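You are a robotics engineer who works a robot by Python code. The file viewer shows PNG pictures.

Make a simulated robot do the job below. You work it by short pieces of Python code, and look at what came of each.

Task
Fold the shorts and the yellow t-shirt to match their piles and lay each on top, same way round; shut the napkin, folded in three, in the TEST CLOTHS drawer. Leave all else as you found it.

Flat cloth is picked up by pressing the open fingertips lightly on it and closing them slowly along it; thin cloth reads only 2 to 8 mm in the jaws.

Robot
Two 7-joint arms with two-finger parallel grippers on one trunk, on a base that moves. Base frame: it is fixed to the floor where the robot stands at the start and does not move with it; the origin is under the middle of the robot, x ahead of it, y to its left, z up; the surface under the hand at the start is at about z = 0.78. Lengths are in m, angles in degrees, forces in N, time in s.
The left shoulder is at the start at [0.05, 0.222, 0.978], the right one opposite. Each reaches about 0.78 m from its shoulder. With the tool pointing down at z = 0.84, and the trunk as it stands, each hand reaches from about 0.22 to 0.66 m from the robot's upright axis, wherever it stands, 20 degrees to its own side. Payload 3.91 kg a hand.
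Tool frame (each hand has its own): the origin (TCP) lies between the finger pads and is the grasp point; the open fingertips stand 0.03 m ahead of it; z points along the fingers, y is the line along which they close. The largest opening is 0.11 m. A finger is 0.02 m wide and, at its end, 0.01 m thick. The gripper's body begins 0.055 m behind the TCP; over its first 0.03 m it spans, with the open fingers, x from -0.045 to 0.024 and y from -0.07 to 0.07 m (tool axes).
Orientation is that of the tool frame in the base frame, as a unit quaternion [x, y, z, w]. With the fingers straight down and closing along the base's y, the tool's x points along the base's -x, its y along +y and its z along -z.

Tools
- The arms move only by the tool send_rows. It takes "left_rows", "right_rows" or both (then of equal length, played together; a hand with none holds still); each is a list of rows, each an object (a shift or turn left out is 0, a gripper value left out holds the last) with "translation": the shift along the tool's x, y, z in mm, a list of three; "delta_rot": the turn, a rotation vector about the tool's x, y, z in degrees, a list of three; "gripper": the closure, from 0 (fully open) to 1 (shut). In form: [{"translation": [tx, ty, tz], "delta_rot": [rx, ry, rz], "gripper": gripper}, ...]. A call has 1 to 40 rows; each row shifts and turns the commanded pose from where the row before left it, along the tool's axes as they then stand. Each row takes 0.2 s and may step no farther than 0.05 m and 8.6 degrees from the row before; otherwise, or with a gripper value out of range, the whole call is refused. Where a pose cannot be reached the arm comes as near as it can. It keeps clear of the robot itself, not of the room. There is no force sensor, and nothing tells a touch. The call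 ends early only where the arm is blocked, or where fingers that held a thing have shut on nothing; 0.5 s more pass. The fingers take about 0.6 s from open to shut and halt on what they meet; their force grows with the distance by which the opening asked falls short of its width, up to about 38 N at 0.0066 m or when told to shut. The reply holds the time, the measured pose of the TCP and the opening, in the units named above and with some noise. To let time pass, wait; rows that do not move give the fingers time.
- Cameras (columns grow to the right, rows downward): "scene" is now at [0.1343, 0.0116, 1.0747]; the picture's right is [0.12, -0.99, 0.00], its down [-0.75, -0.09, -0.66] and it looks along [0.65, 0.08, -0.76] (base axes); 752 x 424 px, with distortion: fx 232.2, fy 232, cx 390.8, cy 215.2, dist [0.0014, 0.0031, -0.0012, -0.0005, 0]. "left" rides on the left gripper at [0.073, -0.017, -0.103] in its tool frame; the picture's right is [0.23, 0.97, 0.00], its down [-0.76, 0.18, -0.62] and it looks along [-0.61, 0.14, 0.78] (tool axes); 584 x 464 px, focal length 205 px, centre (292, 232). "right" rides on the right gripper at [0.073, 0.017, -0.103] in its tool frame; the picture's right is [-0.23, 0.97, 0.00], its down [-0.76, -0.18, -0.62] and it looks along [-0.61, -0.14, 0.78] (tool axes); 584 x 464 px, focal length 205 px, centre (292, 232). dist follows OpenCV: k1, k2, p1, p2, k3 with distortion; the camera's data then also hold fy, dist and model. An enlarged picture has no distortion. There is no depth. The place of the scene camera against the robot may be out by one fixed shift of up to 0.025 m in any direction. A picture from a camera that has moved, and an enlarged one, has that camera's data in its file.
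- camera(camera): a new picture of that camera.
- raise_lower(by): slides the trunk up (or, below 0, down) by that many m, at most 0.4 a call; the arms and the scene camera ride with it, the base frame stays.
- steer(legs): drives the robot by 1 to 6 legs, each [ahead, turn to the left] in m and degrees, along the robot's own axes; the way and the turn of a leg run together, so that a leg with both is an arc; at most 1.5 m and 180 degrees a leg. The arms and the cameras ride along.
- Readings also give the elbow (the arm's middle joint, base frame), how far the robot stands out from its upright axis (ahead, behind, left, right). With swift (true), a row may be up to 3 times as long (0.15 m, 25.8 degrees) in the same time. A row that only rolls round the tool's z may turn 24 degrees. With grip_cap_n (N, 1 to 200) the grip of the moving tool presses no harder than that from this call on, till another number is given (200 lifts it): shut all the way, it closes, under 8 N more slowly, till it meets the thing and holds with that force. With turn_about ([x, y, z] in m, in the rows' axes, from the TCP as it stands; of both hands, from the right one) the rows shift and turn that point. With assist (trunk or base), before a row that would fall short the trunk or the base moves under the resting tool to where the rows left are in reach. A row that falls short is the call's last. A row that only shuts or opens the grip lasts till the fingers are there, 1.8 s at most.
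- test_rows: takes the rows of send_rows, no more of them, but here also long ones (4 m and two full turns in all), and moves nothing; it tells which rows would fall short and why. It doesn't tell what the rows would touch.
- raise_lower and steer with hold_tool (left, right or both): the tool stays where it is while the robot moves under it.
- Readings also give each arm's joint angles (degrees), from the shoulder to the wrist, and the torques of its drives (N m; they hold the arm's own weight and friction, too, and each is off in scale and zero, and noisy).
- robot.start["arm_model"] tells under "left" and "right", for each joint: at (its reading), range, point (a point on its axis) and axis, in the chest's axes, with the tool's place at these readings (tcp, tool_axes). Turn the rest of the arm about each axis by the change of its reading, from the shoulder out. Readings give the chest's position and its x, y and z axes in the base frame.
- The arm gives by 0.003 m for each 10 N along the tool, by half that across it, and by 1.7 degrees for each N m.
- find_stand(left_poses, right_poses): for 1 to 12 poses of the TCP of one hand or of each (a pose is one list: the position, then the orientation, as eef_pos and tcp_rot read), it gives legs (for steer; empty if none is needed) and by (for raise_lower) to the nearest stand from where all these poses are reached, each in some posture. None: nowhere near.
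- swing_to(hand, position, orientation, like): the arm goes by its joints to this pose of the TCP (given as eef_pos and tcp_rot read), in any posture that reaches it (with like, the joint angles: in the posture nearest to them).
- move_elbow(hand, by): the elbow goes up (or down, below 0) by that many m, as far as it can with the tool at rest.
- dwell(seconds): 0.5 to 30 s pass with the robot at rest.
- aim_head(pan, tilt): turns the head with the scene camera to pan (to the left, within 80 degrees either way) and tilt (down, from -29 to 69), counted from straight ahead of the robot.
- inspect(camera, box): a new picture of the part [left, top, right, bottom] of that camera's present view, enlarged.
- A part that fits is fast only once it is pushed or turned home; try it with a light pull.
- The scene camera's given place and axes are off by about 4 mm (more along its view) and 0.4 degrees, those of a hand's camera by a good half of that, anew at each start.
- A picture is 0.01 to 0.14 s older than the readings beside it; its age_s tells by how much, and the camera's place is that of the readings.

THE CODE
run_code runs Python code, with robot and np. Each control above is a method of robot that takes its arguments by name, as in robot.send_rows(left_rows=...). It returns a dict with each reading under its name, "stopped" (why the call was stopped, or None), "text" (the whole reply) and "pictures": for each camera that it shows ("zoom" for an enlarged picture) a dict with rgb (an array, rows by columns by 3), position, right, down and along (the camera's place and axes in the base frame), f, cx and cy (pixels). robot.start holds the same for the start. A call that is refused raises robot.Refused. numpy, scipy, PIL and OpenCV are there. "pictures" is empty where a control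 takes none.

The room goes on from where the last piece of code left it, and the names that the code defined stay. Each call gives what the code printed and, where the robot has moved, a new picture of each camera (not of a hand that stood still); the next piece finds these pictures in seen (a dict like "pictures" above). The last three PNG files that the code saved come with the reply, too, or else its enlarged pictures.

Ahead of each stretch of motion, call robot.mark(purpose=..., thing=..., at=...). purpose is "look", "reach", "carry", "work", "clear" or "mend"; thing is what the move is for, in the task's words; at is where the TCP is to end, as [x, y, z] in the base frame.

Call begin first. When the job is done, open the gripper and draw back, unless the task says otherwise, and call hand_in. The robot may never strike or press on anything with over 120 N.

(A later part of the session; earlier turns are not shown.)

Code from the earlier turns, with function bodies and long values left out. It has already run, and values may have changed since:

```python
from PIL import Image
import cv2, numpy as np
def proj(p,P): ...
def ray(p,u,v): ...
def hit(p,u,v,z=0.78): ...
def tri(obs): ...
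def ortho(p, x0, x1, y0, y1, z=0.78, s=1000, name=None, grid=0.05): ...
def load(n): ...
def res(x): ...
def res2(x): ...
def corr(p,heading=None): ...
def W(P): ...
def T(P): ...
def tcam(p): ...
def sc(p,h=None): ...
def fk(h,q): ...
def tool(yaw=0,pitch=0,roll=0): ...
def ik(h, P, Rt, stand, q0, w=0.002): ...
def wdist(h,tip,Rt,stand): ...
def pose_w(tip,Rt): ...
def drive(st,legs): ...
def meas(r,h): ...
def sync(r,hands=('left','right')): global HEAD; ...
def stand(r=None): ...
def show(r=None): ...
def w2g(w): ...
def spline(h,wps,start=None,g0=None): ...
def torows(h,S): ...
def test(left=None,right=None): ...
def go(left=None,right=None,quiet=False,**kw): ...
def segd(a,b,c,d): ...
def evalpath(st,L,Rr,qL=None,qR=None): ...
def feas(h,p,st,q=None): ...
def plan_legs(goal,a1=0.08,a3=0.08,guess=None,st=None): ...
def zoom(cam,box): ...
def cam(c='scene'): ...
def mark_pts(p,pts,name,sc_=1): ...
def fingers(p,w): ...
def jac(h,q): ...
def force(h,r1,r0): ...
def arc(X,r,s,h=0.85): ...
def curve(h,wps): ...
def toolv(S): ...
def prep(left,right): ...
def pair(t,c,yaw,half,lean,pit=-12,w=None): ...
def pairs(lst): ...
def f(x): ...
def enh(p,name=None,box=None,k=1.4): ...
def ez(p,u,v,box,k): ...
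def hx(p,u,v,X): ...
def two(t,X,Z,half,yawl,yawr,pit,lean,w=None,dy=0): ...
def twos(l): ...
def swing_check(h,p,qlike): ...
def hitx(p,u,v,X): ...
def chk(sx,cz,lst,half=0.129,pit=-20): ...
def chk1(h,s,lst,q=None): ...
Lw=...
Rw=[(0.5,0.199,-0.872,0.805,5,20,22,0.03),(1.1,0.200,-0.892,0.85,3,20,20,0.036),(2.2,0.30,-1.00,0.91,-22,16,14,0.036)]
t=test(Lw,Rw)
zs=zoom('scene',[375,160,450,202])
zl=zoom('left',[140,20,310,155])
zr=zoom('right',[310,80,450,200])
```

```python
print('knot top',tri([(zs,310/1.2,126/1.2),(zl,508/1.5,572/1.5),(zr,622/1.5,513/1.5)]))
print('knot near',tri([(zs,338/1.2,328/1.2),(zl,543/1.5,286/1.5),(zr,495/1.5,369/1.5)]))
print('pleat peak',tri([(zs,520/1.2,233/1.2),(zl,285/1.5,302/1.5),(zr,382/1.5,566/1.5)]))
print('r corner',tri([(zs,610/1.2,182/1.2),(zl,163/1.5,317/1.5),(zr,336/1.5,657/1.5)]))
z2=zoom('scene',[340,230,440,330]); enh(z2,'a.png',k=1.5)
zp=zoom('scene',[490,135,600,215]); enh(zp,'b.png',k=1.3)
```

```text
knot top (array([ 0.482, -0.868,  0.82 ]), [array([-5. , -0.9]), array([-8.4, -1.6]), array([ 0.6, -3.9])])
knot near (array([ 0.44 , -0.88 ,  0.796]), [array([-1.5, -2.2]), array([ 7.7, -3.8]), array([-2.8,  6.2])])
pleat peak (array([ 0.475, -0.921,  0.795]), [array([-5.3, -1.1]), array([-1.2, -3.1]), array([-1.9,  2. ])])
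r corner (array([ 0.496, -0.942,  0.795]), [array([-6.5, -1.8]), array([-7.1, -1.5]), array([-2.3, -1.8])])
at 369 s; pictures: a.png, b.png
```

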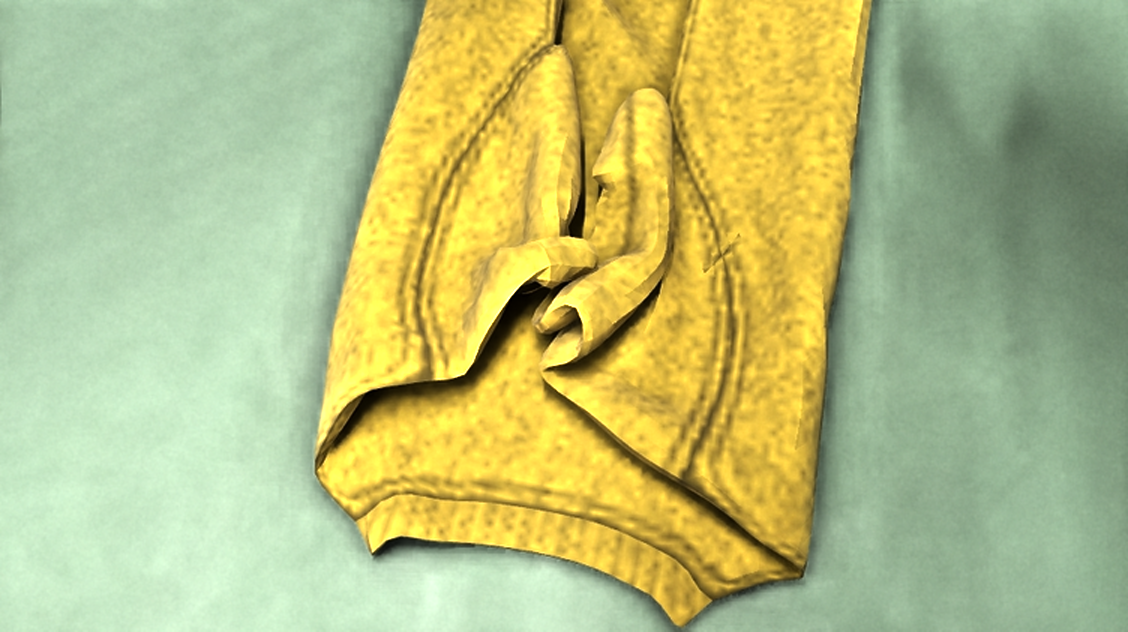

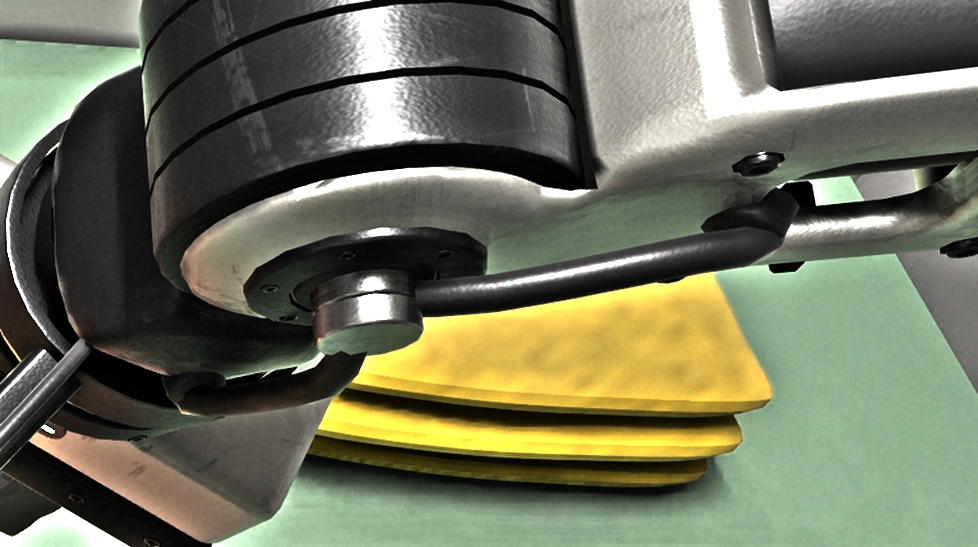

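```python
Lw=[(1.4,0.445,-0.855,0.862,-3,33,0,0.036)]
Rw=[(0.7,0.255,-0.94,0.895,-10,18,8,0.036),(1.4,0.225,-0.862,0.862,0,20,2,0.036)]
t=test(Lw,Rw)
if 'every row' in t['text'] and 'short' not in t['text']:
    robot.mark(purpose='mend',thing='yellow t-shirt',at=W([0.43,-0.855,0.885]).tolist())
    r=go(Lw,Rw)
    zr2=zoom('right',[190,50,400,217]); enh(zr2,'a.png',k=1.7)
    zl2=zoom('left',[200,60,400,219]); enh(zl2,'b.png',k=1.7)
```

```text
left 7 max step mm 11.7 deg 5.0
right 7 max step mm 31.2 deg 4.3
every row is in reach
t 371.2 stopped None stand [-0.143 -0.923  6.25   1.225]
  left [0.4443, -0.8553, 0.8616, -3.1908, 33.1351, 0.0146] w 0.0369 elbow [ 0.169 -0.636  1.163] q [79.1, 9.5, -109.7, 71.4, -128.8, 51.6, -106.2] tau [14.84, -0.53, 5.63, -0.11, -0.44, -0.24, 0.13]
  right [0.225, -0.8613, 0.8617, -0.1903, 19.8011, 2.1152] w 0.0354 elbow [ 0.227 -1.126  1.175] q [81.8, 7.2, -113.4, 106.8, -125.6, 75.6, -63.0] tau [12.14, -0.55, 5.23, 1.89, -0.34, 0.04, -0.05]
at 371 s; pictures: scene, right, left, a.png, b.png
```

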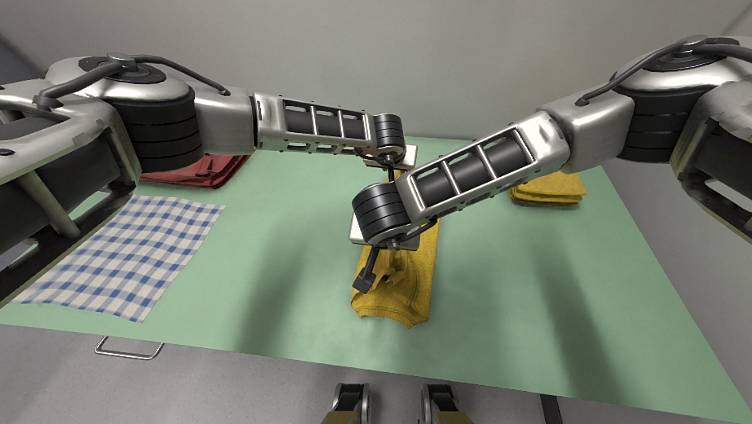

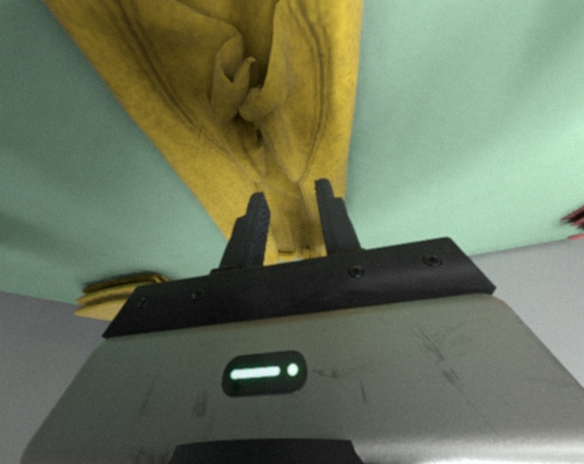

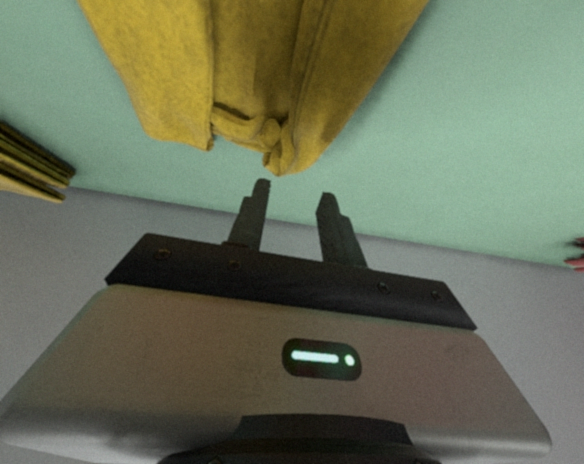

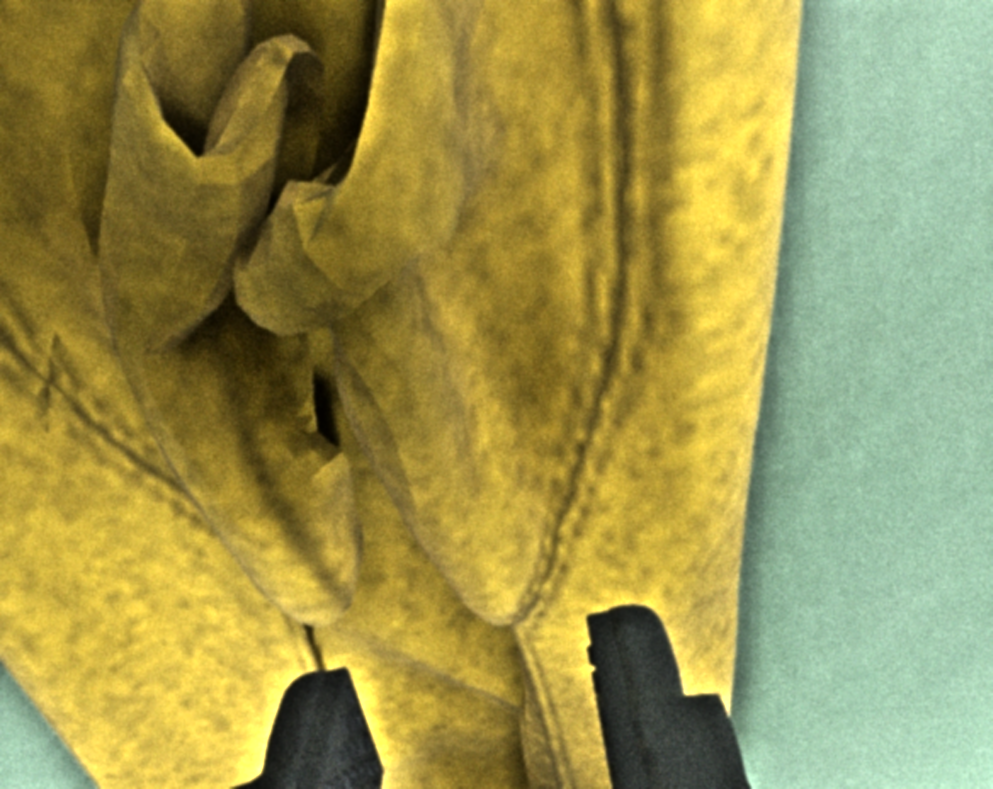

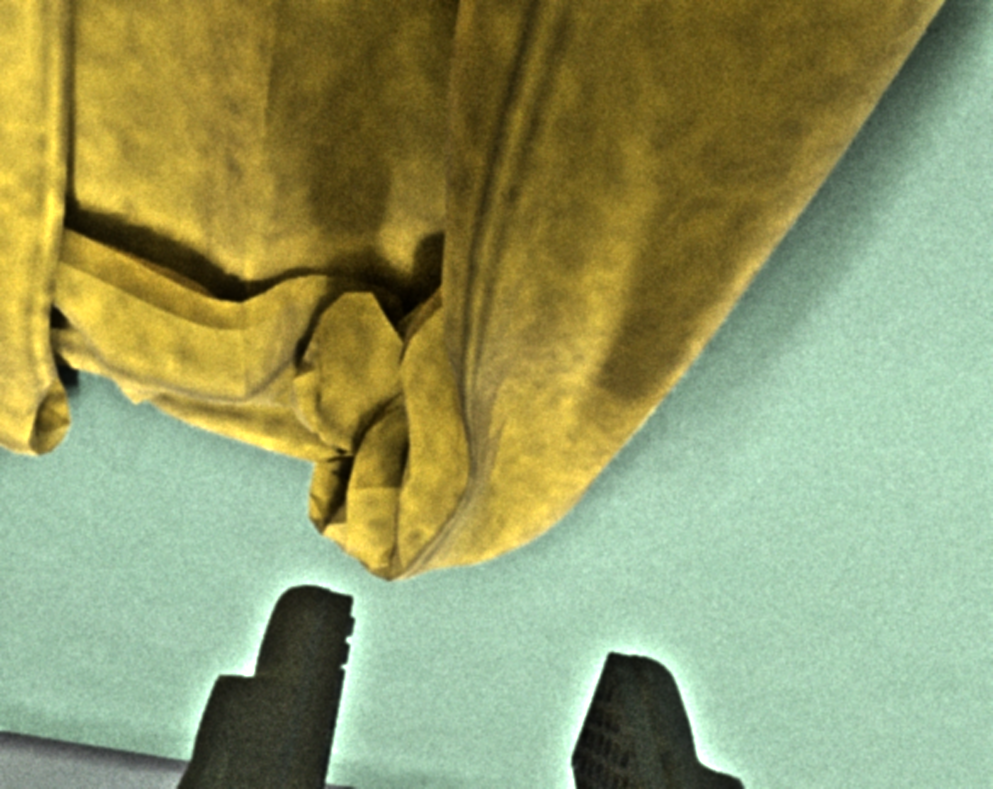

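```python
def tr(a,b,*c):
    o=tri([a,b,*c]); return np.round(o[0],4).tolist(),[np.round(e,1).tolist() for e in o[1]]
print('L tip',tr((z2,596/1.5,262/1.5),(zr2,235/1.7,280/1.7)))
print('R roll',tr((z2,535/1.5,325/1.5),(zr2,295/1.7,37/1.7)))
print('L armpit',tr((z2,556/1.5,45/1.5),(zr2,515/1.7,622/1.7)))
print('R armpit',tr((z2,655/1.5,90/1.5),(zr2,312/1.7,625/1.7)))
print('R cuff notch',tr((z2,594/1.5,176/1.5),(zr2,345/1.7,455/1.7)))
print('knot top',tr((zl2,388/1.7,579/1.7),(zl,503/1.5,571/1.5),(zr,612/1.5,515/1.5)))
print('blob',tr((zl2,372/1.7,293/1.7),(zl,568/1.5,298/1.5)))
print('pleat',tr((zl2,243/1.7,301/1.7),(zl,443/1.5,245/1.5)))
print('flap edge',tr((zl2,441/1.7,288/1.7),(zl,640/1.5,311/1.5)))
print('pleat peak',tr((zl2,135/1.7,403/1.7),(zl,285/1.5,302/1.5),(zr,382/1.5,566/1.5)))
```

```text
L tip ([0.1803, -0.8827, 0.8088], [[-0.1, -0.2], [-0.3, -0.5]])
R roll ([0.1573, -0.8639, 0.8036], [[-0.2, 0.4], [-0.0, 1.3]])
L armpit ([0.271, -0.8572, 0.7983], [[-2.0, -1.0], [-3.3, -0.4]])
R armpit ([0.2516, -0.898, 0.8048], [[-0.4, -0.4], [-0.7, -0.4]])
R cuff notch ([0.2151, -0.8782, 0.804], [[-0.9, -1.3], [-2.3, -1.7]])
knot top ([0.4839, -0.8686, 0.8183], [[1.4, -4.5], [-7.7, 0.9], [4.4, -2.7]])
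blob ([0.441, -0.8777, 0.7953], [[2.2, 0.8], [-2.0, -1.9]])
pleat ([0.4467, -0.899, 0.7968], [[1.9, 0.8], [-1.8, -1.9]])
flap edge ([0.4312, -0.8664, 0.8018], [[3.0, 1.0], [-2.6, -2.4]])
pleat peak ([0.4738, -0.9206, 0.7979], [[2.7, -2.3], [-1.7, -2.8], [1.3, 2.5]])
at 371 s; pictures: none, as the robot has not moved
```

```python
o1=ortho(z2,0.08,0.30,-0.98,-0.76,z=0.803,s=3000,grid=0.02)
o2=ortho(zr2,0.08,0.30,-0.98,-0.76,z=0.803,s=3000,grid=0.02)
Image.fromarray(np.hstack([o1,np.clip(o2*1.4,0,255).astype(np.uint8)])).save('a.png')
s=stand()
chk1('right',s,[(0.18,-0.848,0.795,-60,-5,12),(0.18,-0.848,0.795,-90,-15,8),(0.165,-0.72,0.795,-90,-30,8),(0.165,-0.72,0.795,-70,-25,15)]);
```

```text
right (0.18, -0.848, 0.795, -60, -5, 12) e 0.0 [60, 14, -103, 103, -133, 70, -17] elb [0.19, -1.17, 1.08] wd 0.397
right (0.18, -0.848, 0.795, -90, -15, 8) e 0.0 [53, 19, -95, 105, -139, 70, 7] elb [0.17, -1.19, 1.05] wd 0.389
right (0.165, -0.72, 0.795, -90, -30, 8) e 0.0 [48, 4, -93, 90, -144, 56, 7] elb [0.15, -1.12, 1.02] wd 0.443
right (0.165, -0.72, 0.795, -70, -25, 15) e 0.0 [54, 3, -98, 88, -136, 53, -12] elb [0.17, -1.11, 1.05] wd 0.45
at 371 s; pictures: a.png
```

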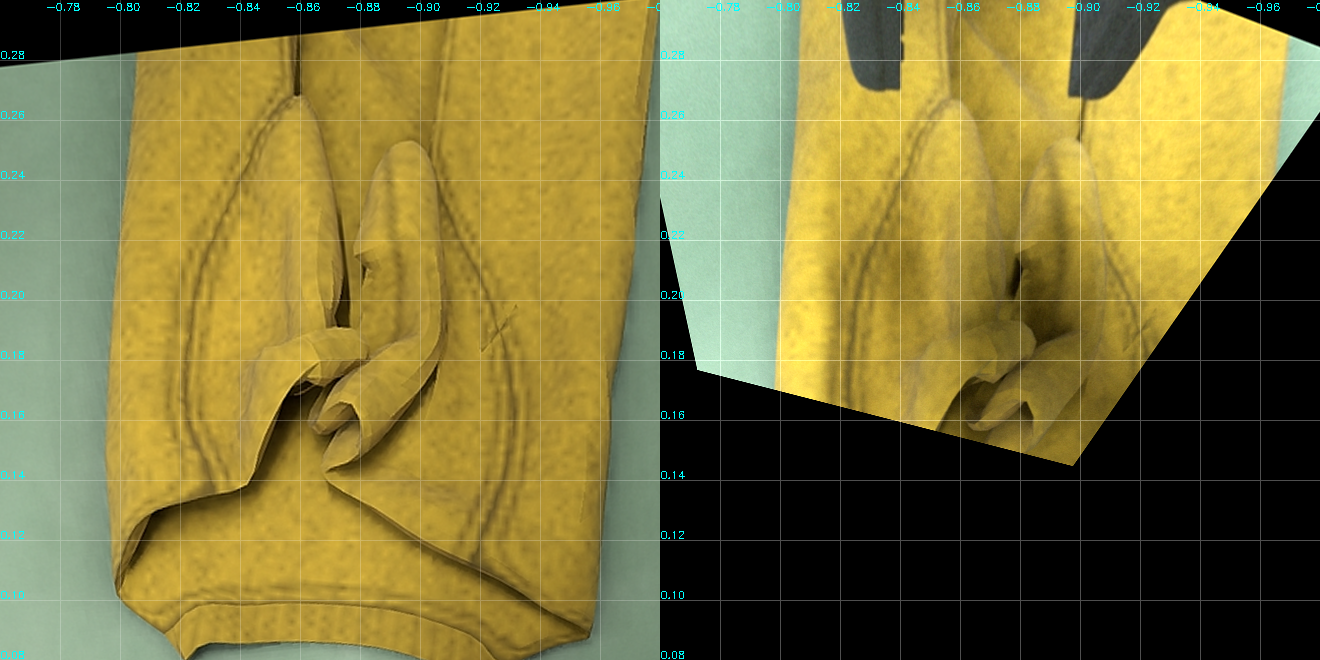

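```python
Lw=[(1.0,0.474,-0.860,0.84,-3,33,0,0.04),(2.2,0.480,-0.861,0.803,-3,33,0,0.04),(3.3,0.480,-0.859,0.803,-3,33,0,0.0),(3.5,0.480,-0.8585,0.8035,-3,33,0,0.0),(4.0,0.481,-0.845,0.826,-3,33,-2,0.0)]
Rw=[(1.0,0.17,-0.85,0.85,-38,5,10,0.036),(1.7,0.146,-0.845,0.815,-68,-10,15,0.036),(2.2,0.146,-0.845,0.794,-68,-10,15,0.036),(3.3,0.152,-0.8425,0.796,-68,-10,15,0.0),(3.5,0.152,-0.842,0.7965,-68,-10,15,0.0),(4.0,0.152,-0.828,0.822,-68,-12,15,0.0)]
t=test(Lw,Rw)
if 'every row' in t['text'] and 'short' not in t['text']:
    robot.mark(purpose='mend',thing='yellow t-shirt',at=W([0.464,-0.86,0.828]).tolist())
    r=go(Lw,Rw)
```

```text
left 22 max step mm 13.3 deg 1.0
right 22 max step mm 14.2 deg 7.7
every row is in reach
t 381.2 stopped None stand [-0.143 -0.923  6.25   1.225]
  left [0.4807, -0.8449, 0.8266, -2.9465, 33.2137, -1.973] w 0.0029 elbow [ 0.166 -0.66   1.136] q [73.8, 4.9, -109.0, 54.0, -123.4, 42.1, -116.8] tau [15.46, -1.77, 4.89, -0.7, -0.18, -0.24, 0.05]
  right [0.1519, -0.8277, 0.823, -67.9567, -11.9468, 15.1841] w 0.0021 elbow [ 0.187 -1.168  1.072] q [59.3, 14.7, -101.7, 110.9, -139.5, 71.0, -3.0] tau [10.27, -1.2, 4.57, 3.64, -0.29, -0.33, -0.05]
at 381 s; pictures: scene, right, left
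```

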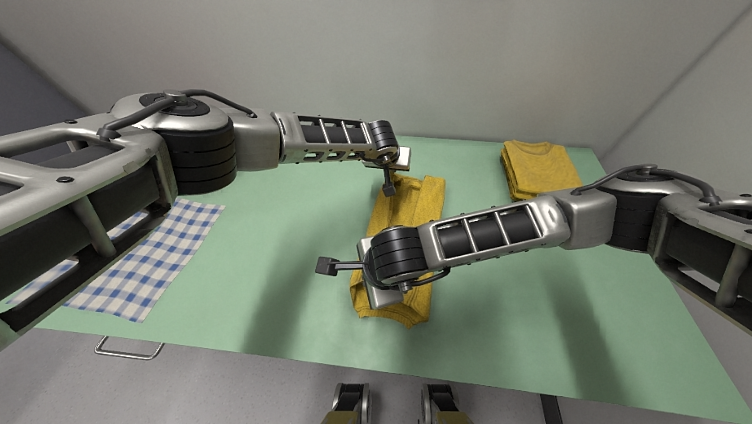

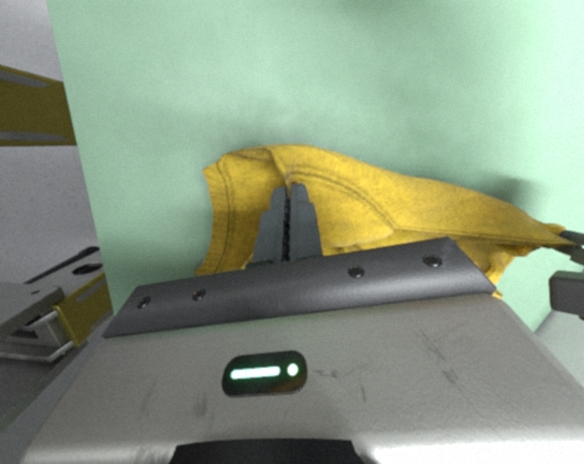

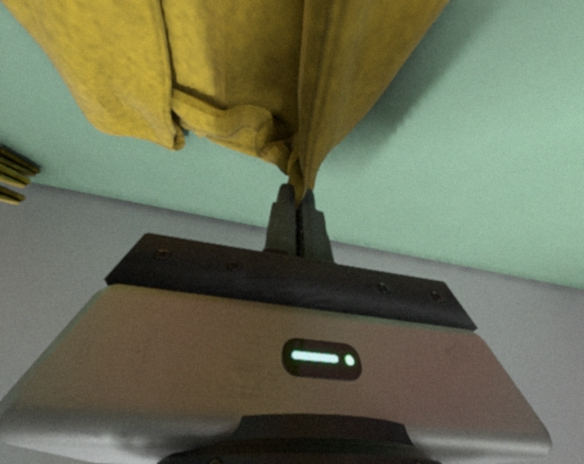

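```python
Lw=[(0.7,0.484,-0.812,0.834,-3,33,-6),(1.4,0.489,-0.780,0.817,-3,33,-12),(2.0,0.492,-0.763,0.797,-3,33,-16)]
Rw=[(0.7,0.153,-0.79,0.833,-72,-16,14),(1.4,0.152,-0.750,0.818,-78,-20,12),(2.0,0.152,-0.728,0.797,-82,-24,10)]
t=test(Lw,Rw)
if 'every row' in t['text'] and 'short' not in t['text']:
    robot.mark(purpose='mend',thing='yellow t-shirt',at=W([0.476,-0.756,0.82]).tolist())
    r=go(Lw,Rw)
    z=zoom('scene',[300,165,540,345]); enh(z,'a.png',k=1.4)
    zl2=zoom('left',[130,60,380,259]); enh(zl2,'b.png',k=1.7)
```

```text
left 10 max step mm 12.1 deg 1.8
right 10 max step mm 12.8 deg 2.1
every row is in reach
t 383.7 stopped None stand [-0.143 -0.923  6.25   1.225]
  left [0.4916, -0.7626, 0.7975, -2.9298, 33.0632, -16.1201] w 0.0026 elbow [ 0.142 -0.601  1.109] q [67.1, 16.9, -101.0, 48.2, -99.0, 26.3, -147.0] tau [15.21, 0.22, 3.77, 0.57, -0.06, -0.54, 0.1]
  right [0.1521, -0.7279, 0.7979, -81.8473, -23.8257, 10.3175] w 0.0021 elbow [ 0.161 -1.105  1.037] q [51.1, 2.1, -96.4, 91.1, -140.6, 60.9, 2.7] tau [9.5, -3.86, 4.66, 4.64, -0.18, -0.55, 0.09]
at 384 s; pictures: scene, right, left, a.png, b.png
```

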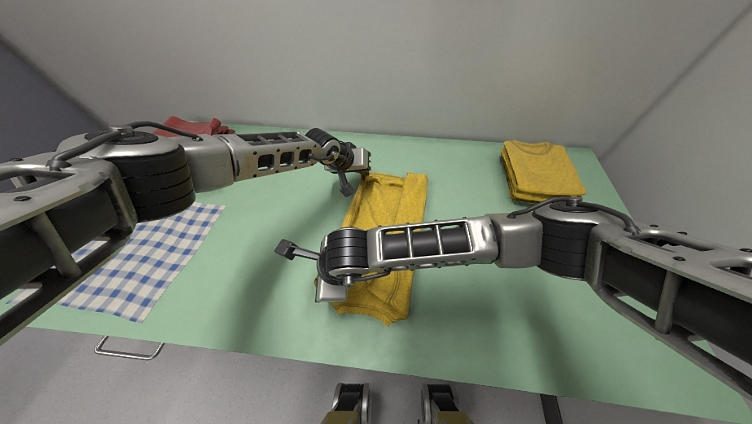

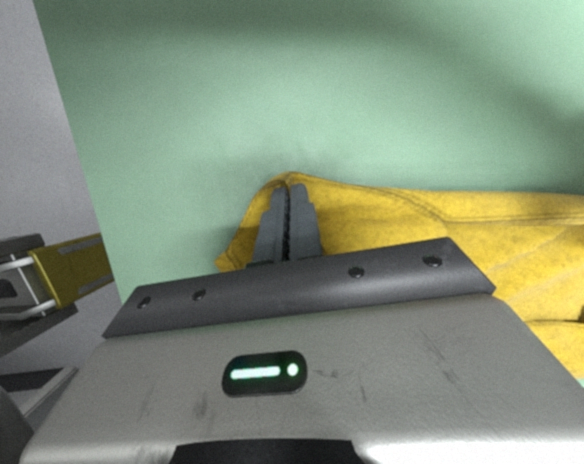

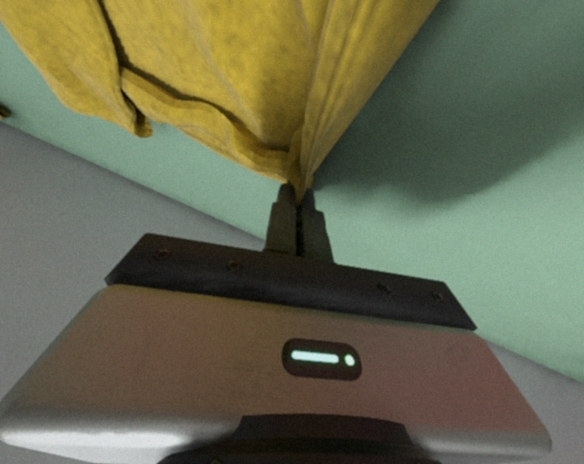

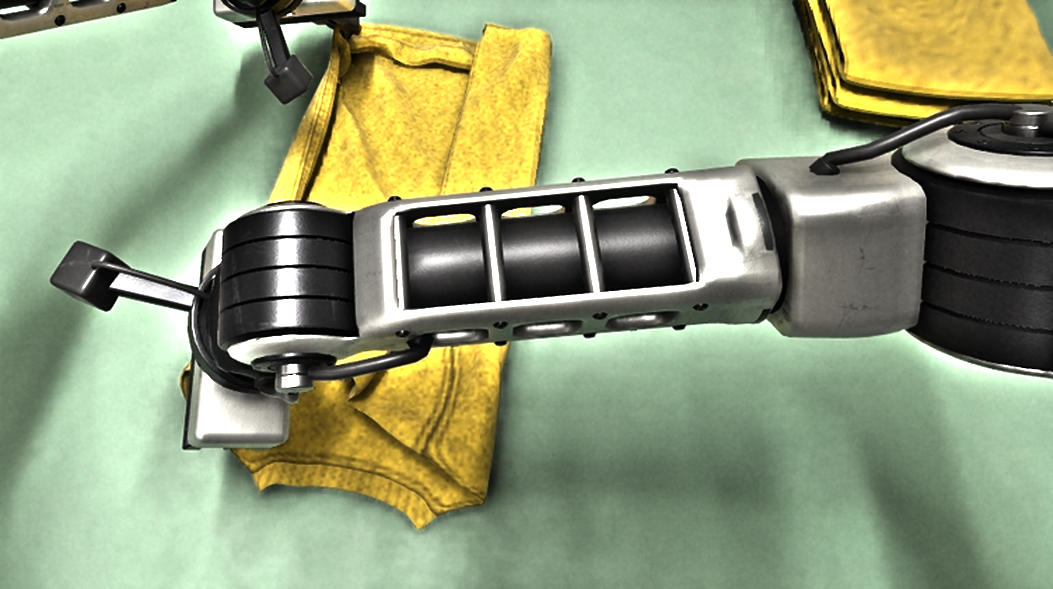

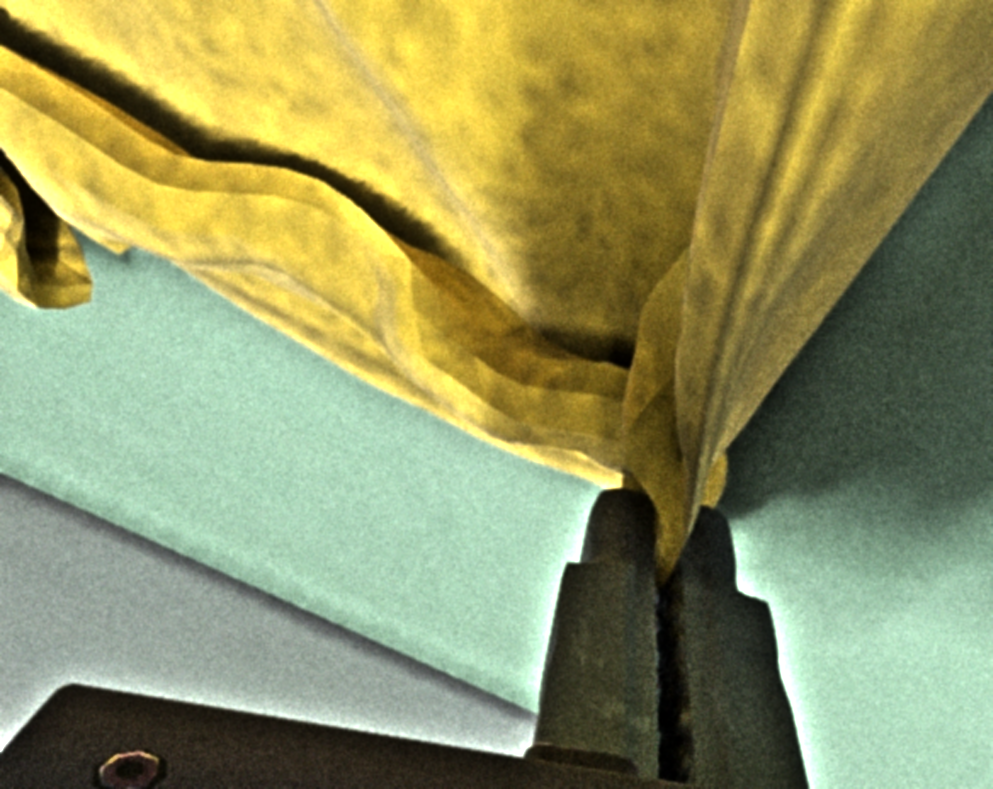

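```python
Lw=[(0.6,0.492,-0.750,0.797,-3,33,-14,0.03),(1.1,0.492,-0.728,0.808,-3,33,-10,0.03),(2.0,0.445,-0.745,0.875,-3,33,-2,0.03)]
Rw=[(0.6,0.148,-0.726,0.80,-82,-24,10,0.03),(1.1,0.15,-0.728,0.835,-78,-22,10,0.03),(2.6,0.215,-0.80,0.885,-25,5,8,0.036)]
t=test(Lw,Rw)
if 'every row' in t['text'] and 'short' not in t['text']:
    robot.mark(purpose='mend',thing='yellow t-shirt',at=W([0.43,-0.745,0.90]).tolist())
    r=go(Lw,Rw)
    pl=cam('left'); pr=cam('right')
    ortho(pr,0.06,0.34,-0.96,-0.66,z=0.788,s=3000,name='a.png',grid=0.02)
    ortho(pl,0.32,0.56,-0.98,-0.68,z=0.785,s=3000,name='b.png',grid=0.02)
```

```text
left 14 max step mm 23.2 deg 2.1
right 14 max step mm 17.5 deg 7.8
every row is in reach
t 387.3 stopped None stand [-0.143 -0.923  6.25   1.225]
  left [0.4447, -0.7446, 0.8746, -3.0393, 32.9907, -2.3004] w 0.0296 elbow [ 0.136 -0.547  1.175] q [80.7, 27.9, -108.2, 80.5, -126.0, 45.2, -115.6] tau [14.32, -0.68, 6.15, -0.25, -0.24, -0.28, 0.07]
  right [0.2156, -0.8004, 0.8859, -25.2343, 4.7481, 7.9745] w 0.0361 elbow [ 0.218 -1.103  1.15 ] q [75.9, 3.0, -99.1, 94.9, -113.7, 78.1, -52.6] tau [12.54, -1.12, 5.54, 1.71, -0.18, -0.12, -0.03]
at 387 s; pictures: scene, right, left, a.png, b.png
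```

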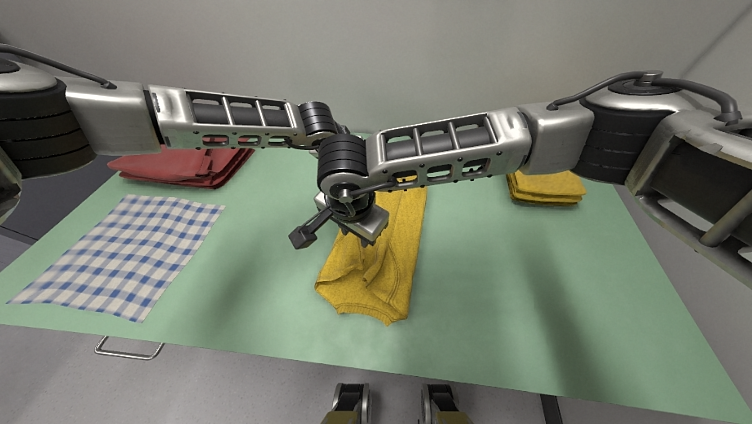

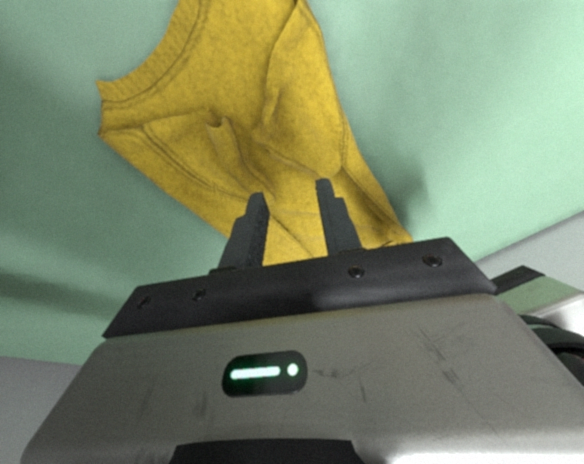

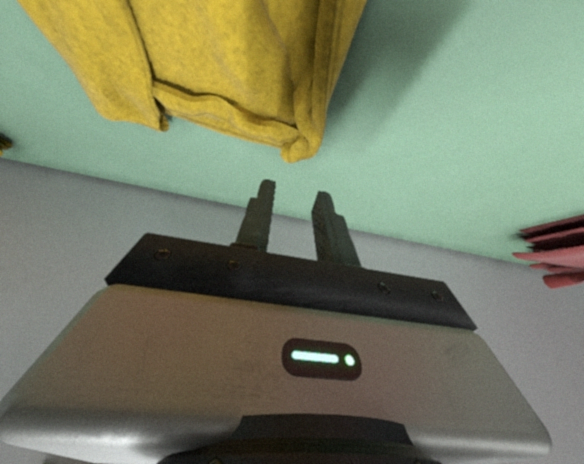

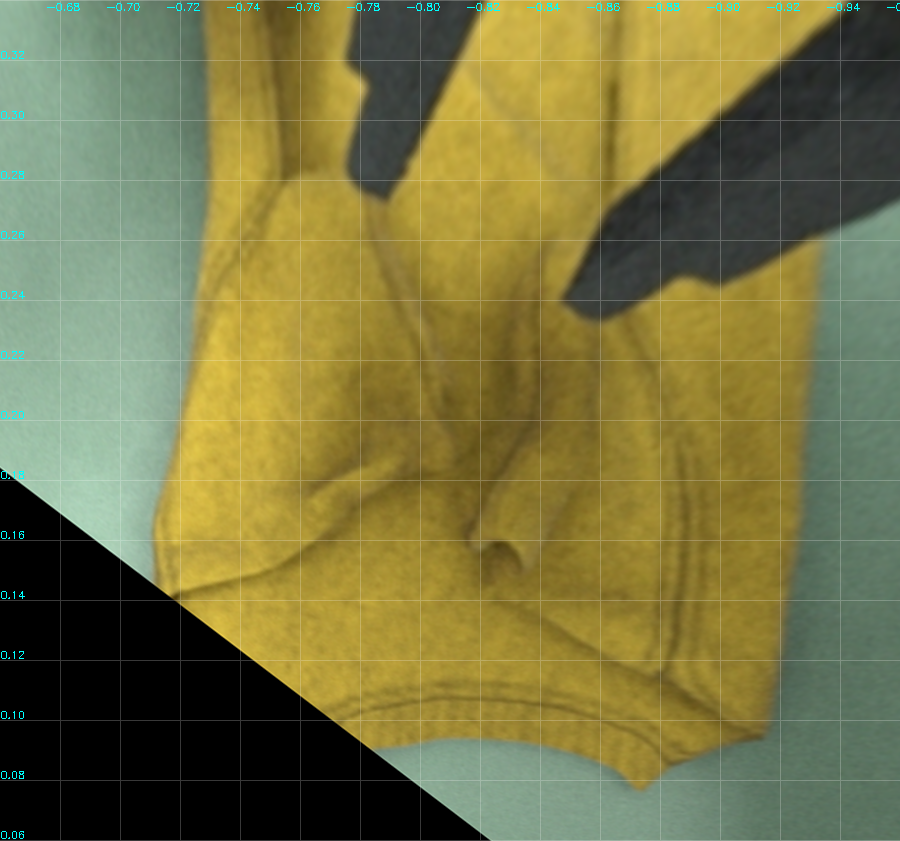

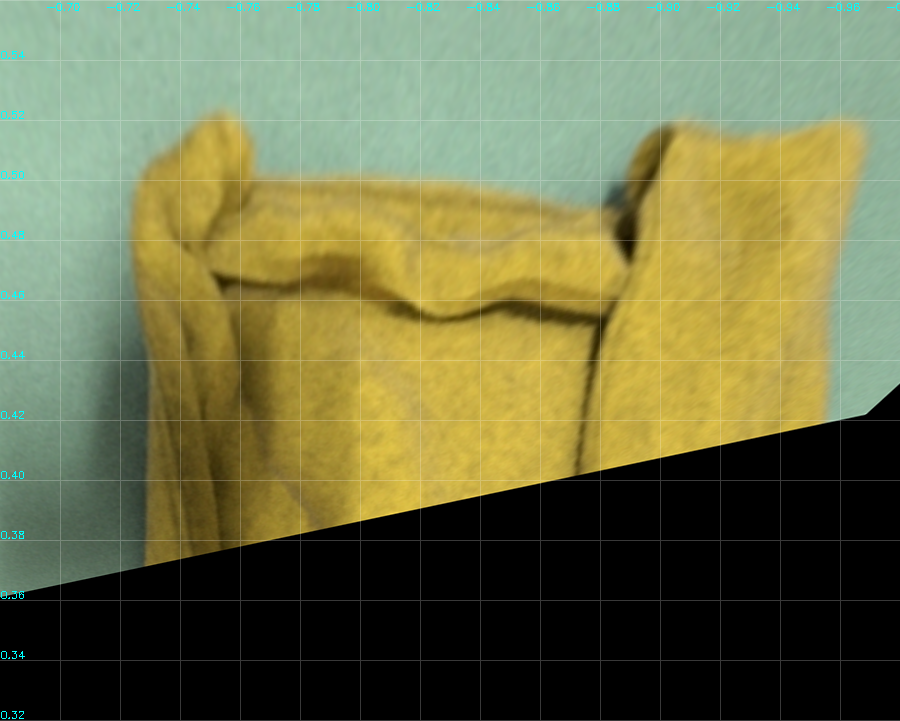

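```python
z3=zoom('scene',[305,232,425,330]); enh(z3,'a.png',k=1.5)
zr3=zoom('right',[160,50,360,209]); enh(zr3,'b.png',k=1.7)
zl3=zoom('left',[130,30,340,197]); enh(zl3,'c.png',k=1.7)
```

```text
at 387 s; pictures: a.png, b.png, c.png
```

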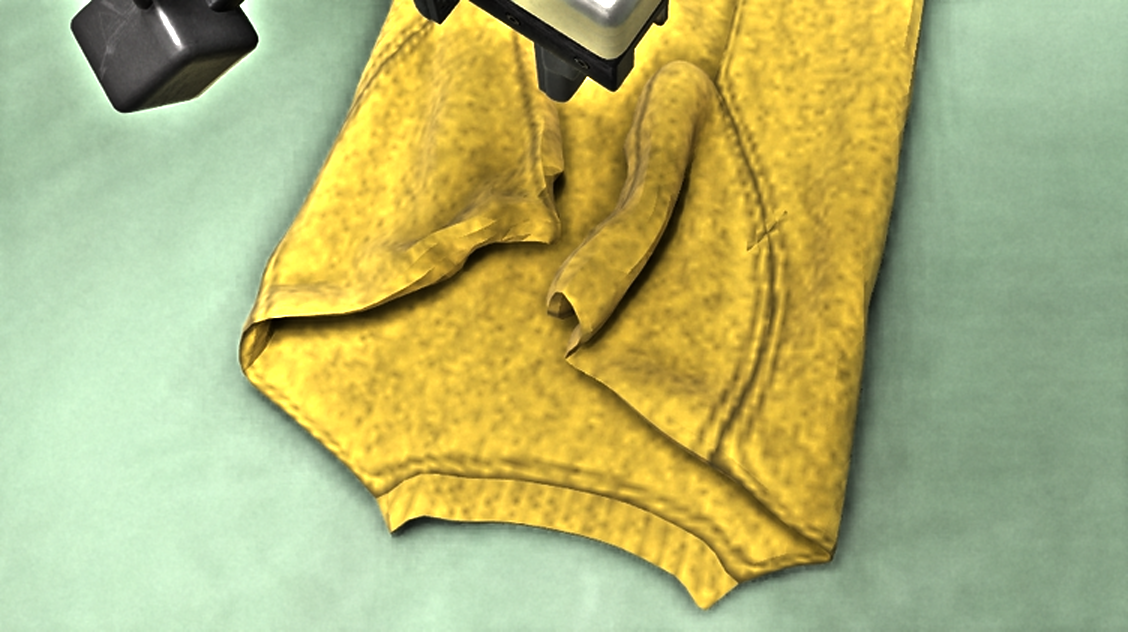

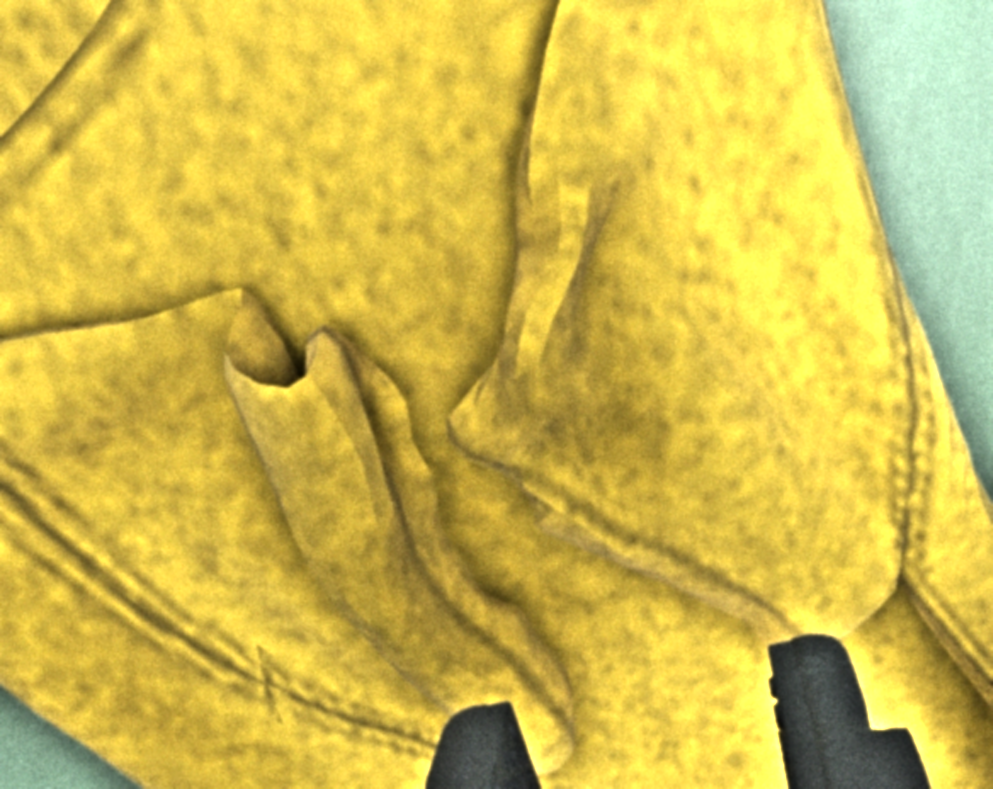

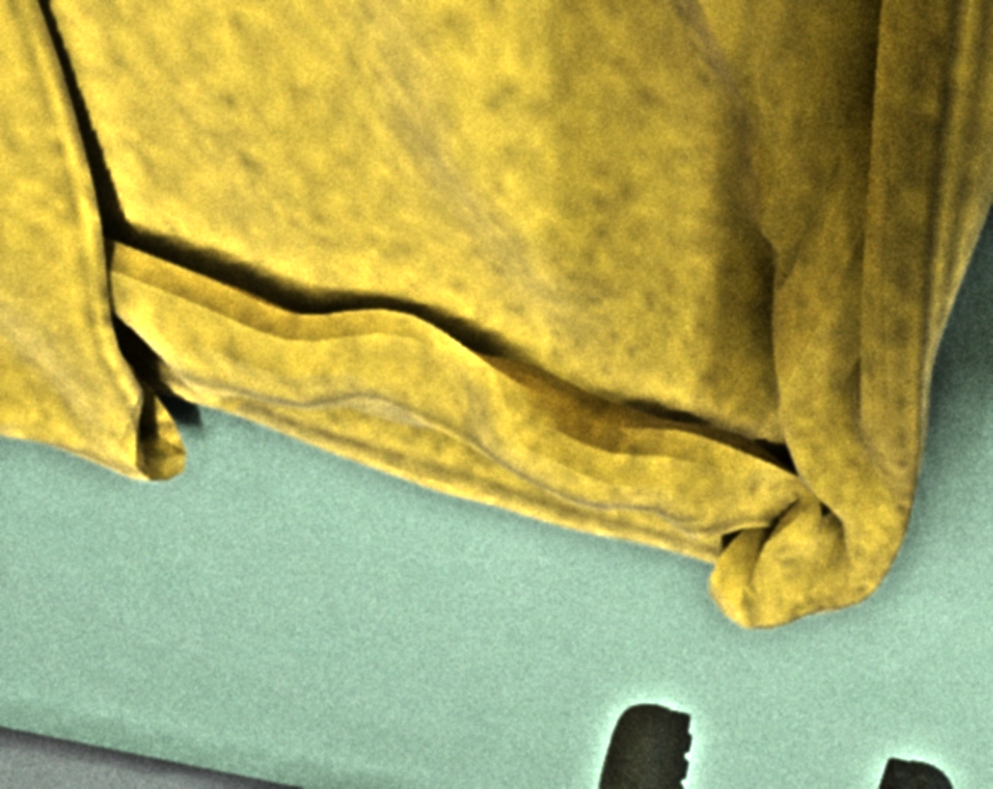

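```python
Lw=[(1.0,0.425,-0.79,0.84,-3,34,0,0.07),(1.9,0.43,-0.808,0.80,-3,35,0,0.07),(2.4,0.44,-0.809,0.7885,-3,35,0,0.07),(3.2,0.48,-0.811,0.7885,-3,36,0,0.07),(3.9,0.518,-0.813,0.789,-3,38,0,0.07),(4.3,0.522,-0.812,0.805,-3,38,0,0.07),(5.0,0.49,-0.78,0.86,-3,35,0,0.05)]
Rw=[(1.0,0.145,-0.80,0.84,-15,6,2,0.03),(1.7,0.125,-0.805,0.795,-10,6,0,0.03),(2.1,0.125,-0.805,0.7815,-10,6,0,0.03),(4.3,0.125,-0.805,0.7815,-10,6,0,0.03),(5.0,0.14,-0.805,0.84,-10,8,0,0.03)]
t=test(Lw,Rw)
if 'every row' in t['text'] and 'short' not in t['text']:
    robot.mark(purpose='mend',thing='yellow t-shirt',at=W([0.50,-0.813,0.812]).tolist())
    r=go(Lw,Rw)
    pl=cam('left'); pr=cam('right')
    zl3=zoom('left',[130,0,380,198]); enh(zl3,'c.png',k=1.7)
    ortho(pl,0.36,0.58,-0.98,-0.68,z=0.785,s=3000,name='b.png',grid=0.02)
```

```text
left 25 max step mm 25.9 deg 1.2
right 25 max step mm 23.8 deg 2.7
every row is in reach
t 392.9 stopped None stand [-0.143 -0.923  6.25   1.225]
  left [0.4896, -0.7796, 0.86, -3.1164, 35.164, -0.1569] w 0.0504 elbow [ 0.16  -0.605  1.159] q [78.2, 15.5, -108.6, 63.5, -124.6, 42.5, -118.7] tau [15.38, -1.11, 5.42, -0.39, -0.14, -0.31, 0.02]
  right [0.1401, -0.8052, 0.8411, -9.9256, 7.9226, -0.1011] w 0.0302 elbow [ 0.206 -1.062  1.133] q [73.0, -5.4, -108.2, 97.1, -116.0, 81.0, -54.9] tau [10.55, -2.77, 5.11, 1.67, -0.15, 0.07, 0.01]
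at 393 s; pictures: scene, right, left, c.png, b.png
```

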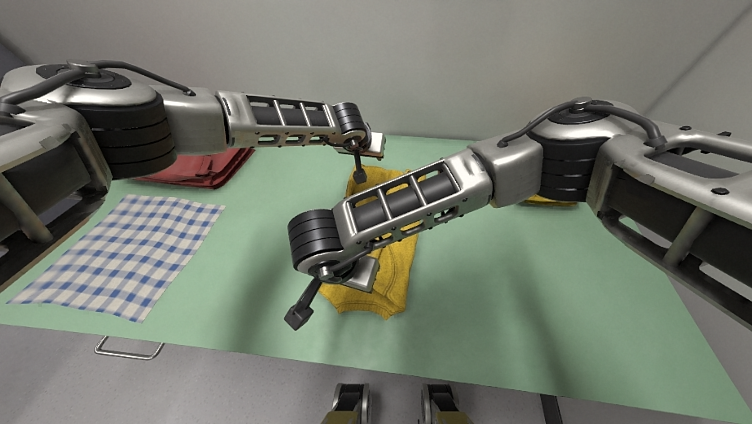

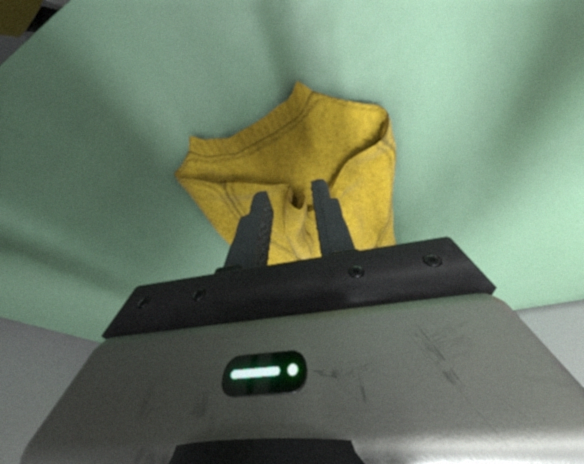

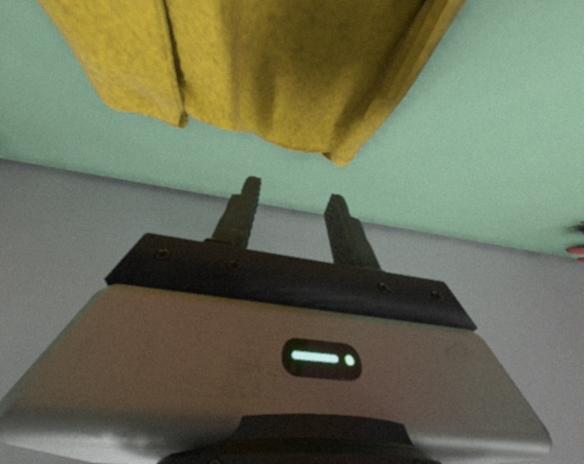

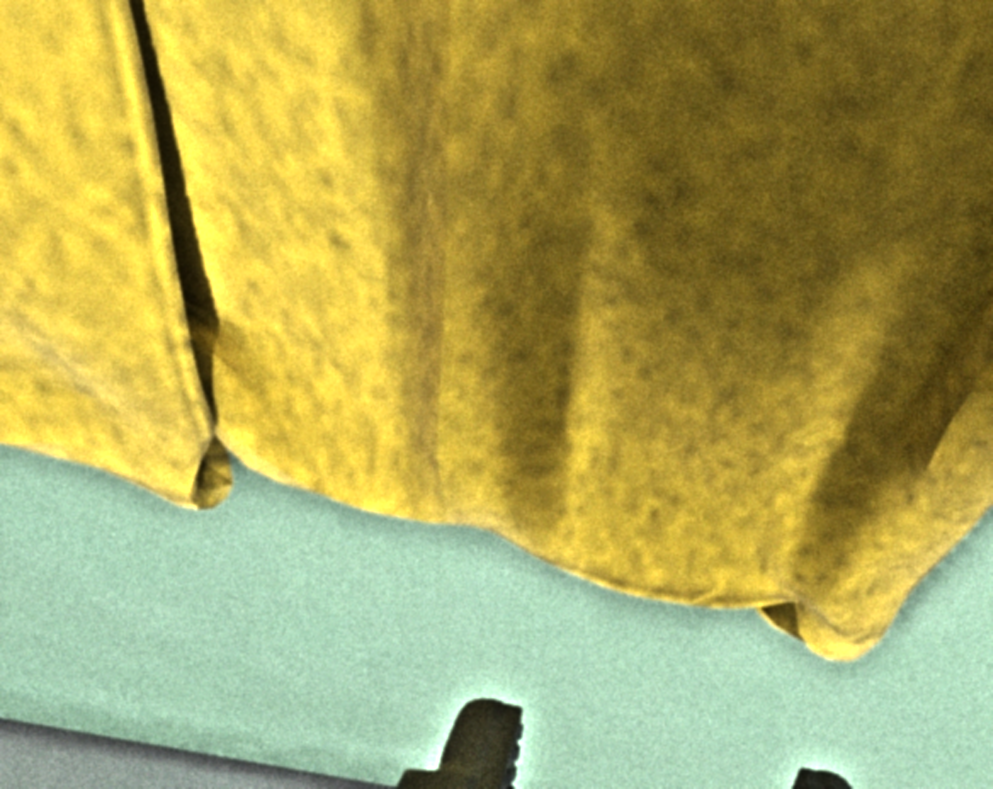

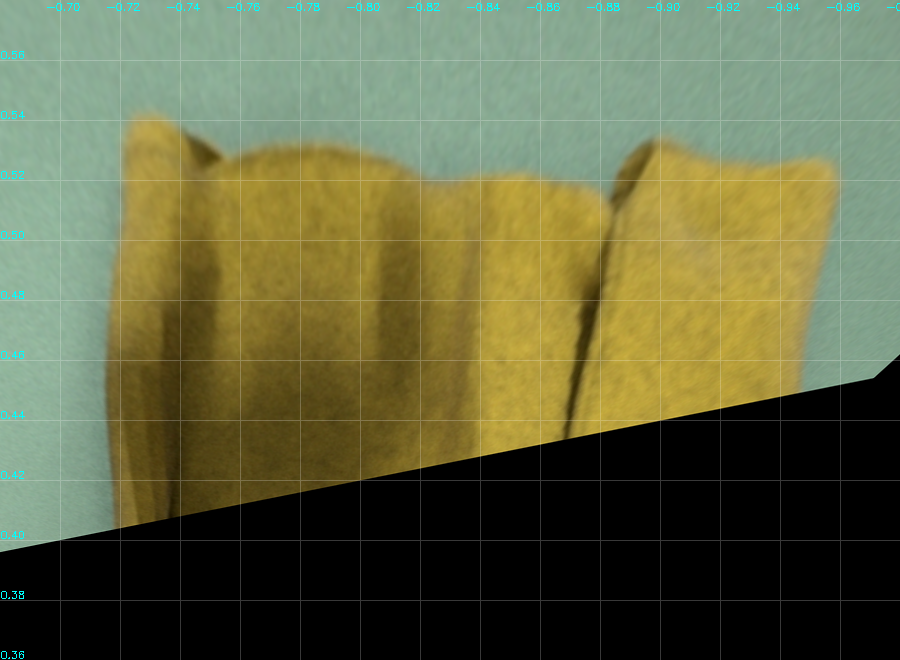

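```python
print('cuff corner',tr((z3,550/1.5,243/1.5),(zr3,450/1.7,420/1.7)))
print('ridge',tr((z3,487/1.5,240/1.5),(zr3,500/1.7,355/1.7)))
print('R roll',tr((z3,558/1.5,292/1.5),(zr3,322/1.7,327/1.7)))
zr4=zoom('right',[220,90,420,249]); enh(zr4,'a.png',k=1.7)
o1=ortho(z3,0.08,0.30,-0.92,-0.70,z=0.795,s=3000,grid=0.02)
o2=ortho(pr,0.08,0.30,-0.92,-0.70,z=0.795,s=3000,grid=0.02)
Image.fromarray(np.hstack([o1,np.clip(o2*1.4,0,255).astype(np.uint8)])).save('b.png')
```

```text
cuff corner ([0.1838, -0.8091, 0.7914], [[0.5, -0.8], [-0.5, -1.5]])
ridge ([0.1776, -0.7906, 0.8072], [[2.0, -2.9], [-1.5, -6.3]])
R roll ([0.1591, -0.8148, 0.8029], [[-4.5, 5.1], [2.7, 12.4]])
at 393 s; pictures: a.png, b.png
```

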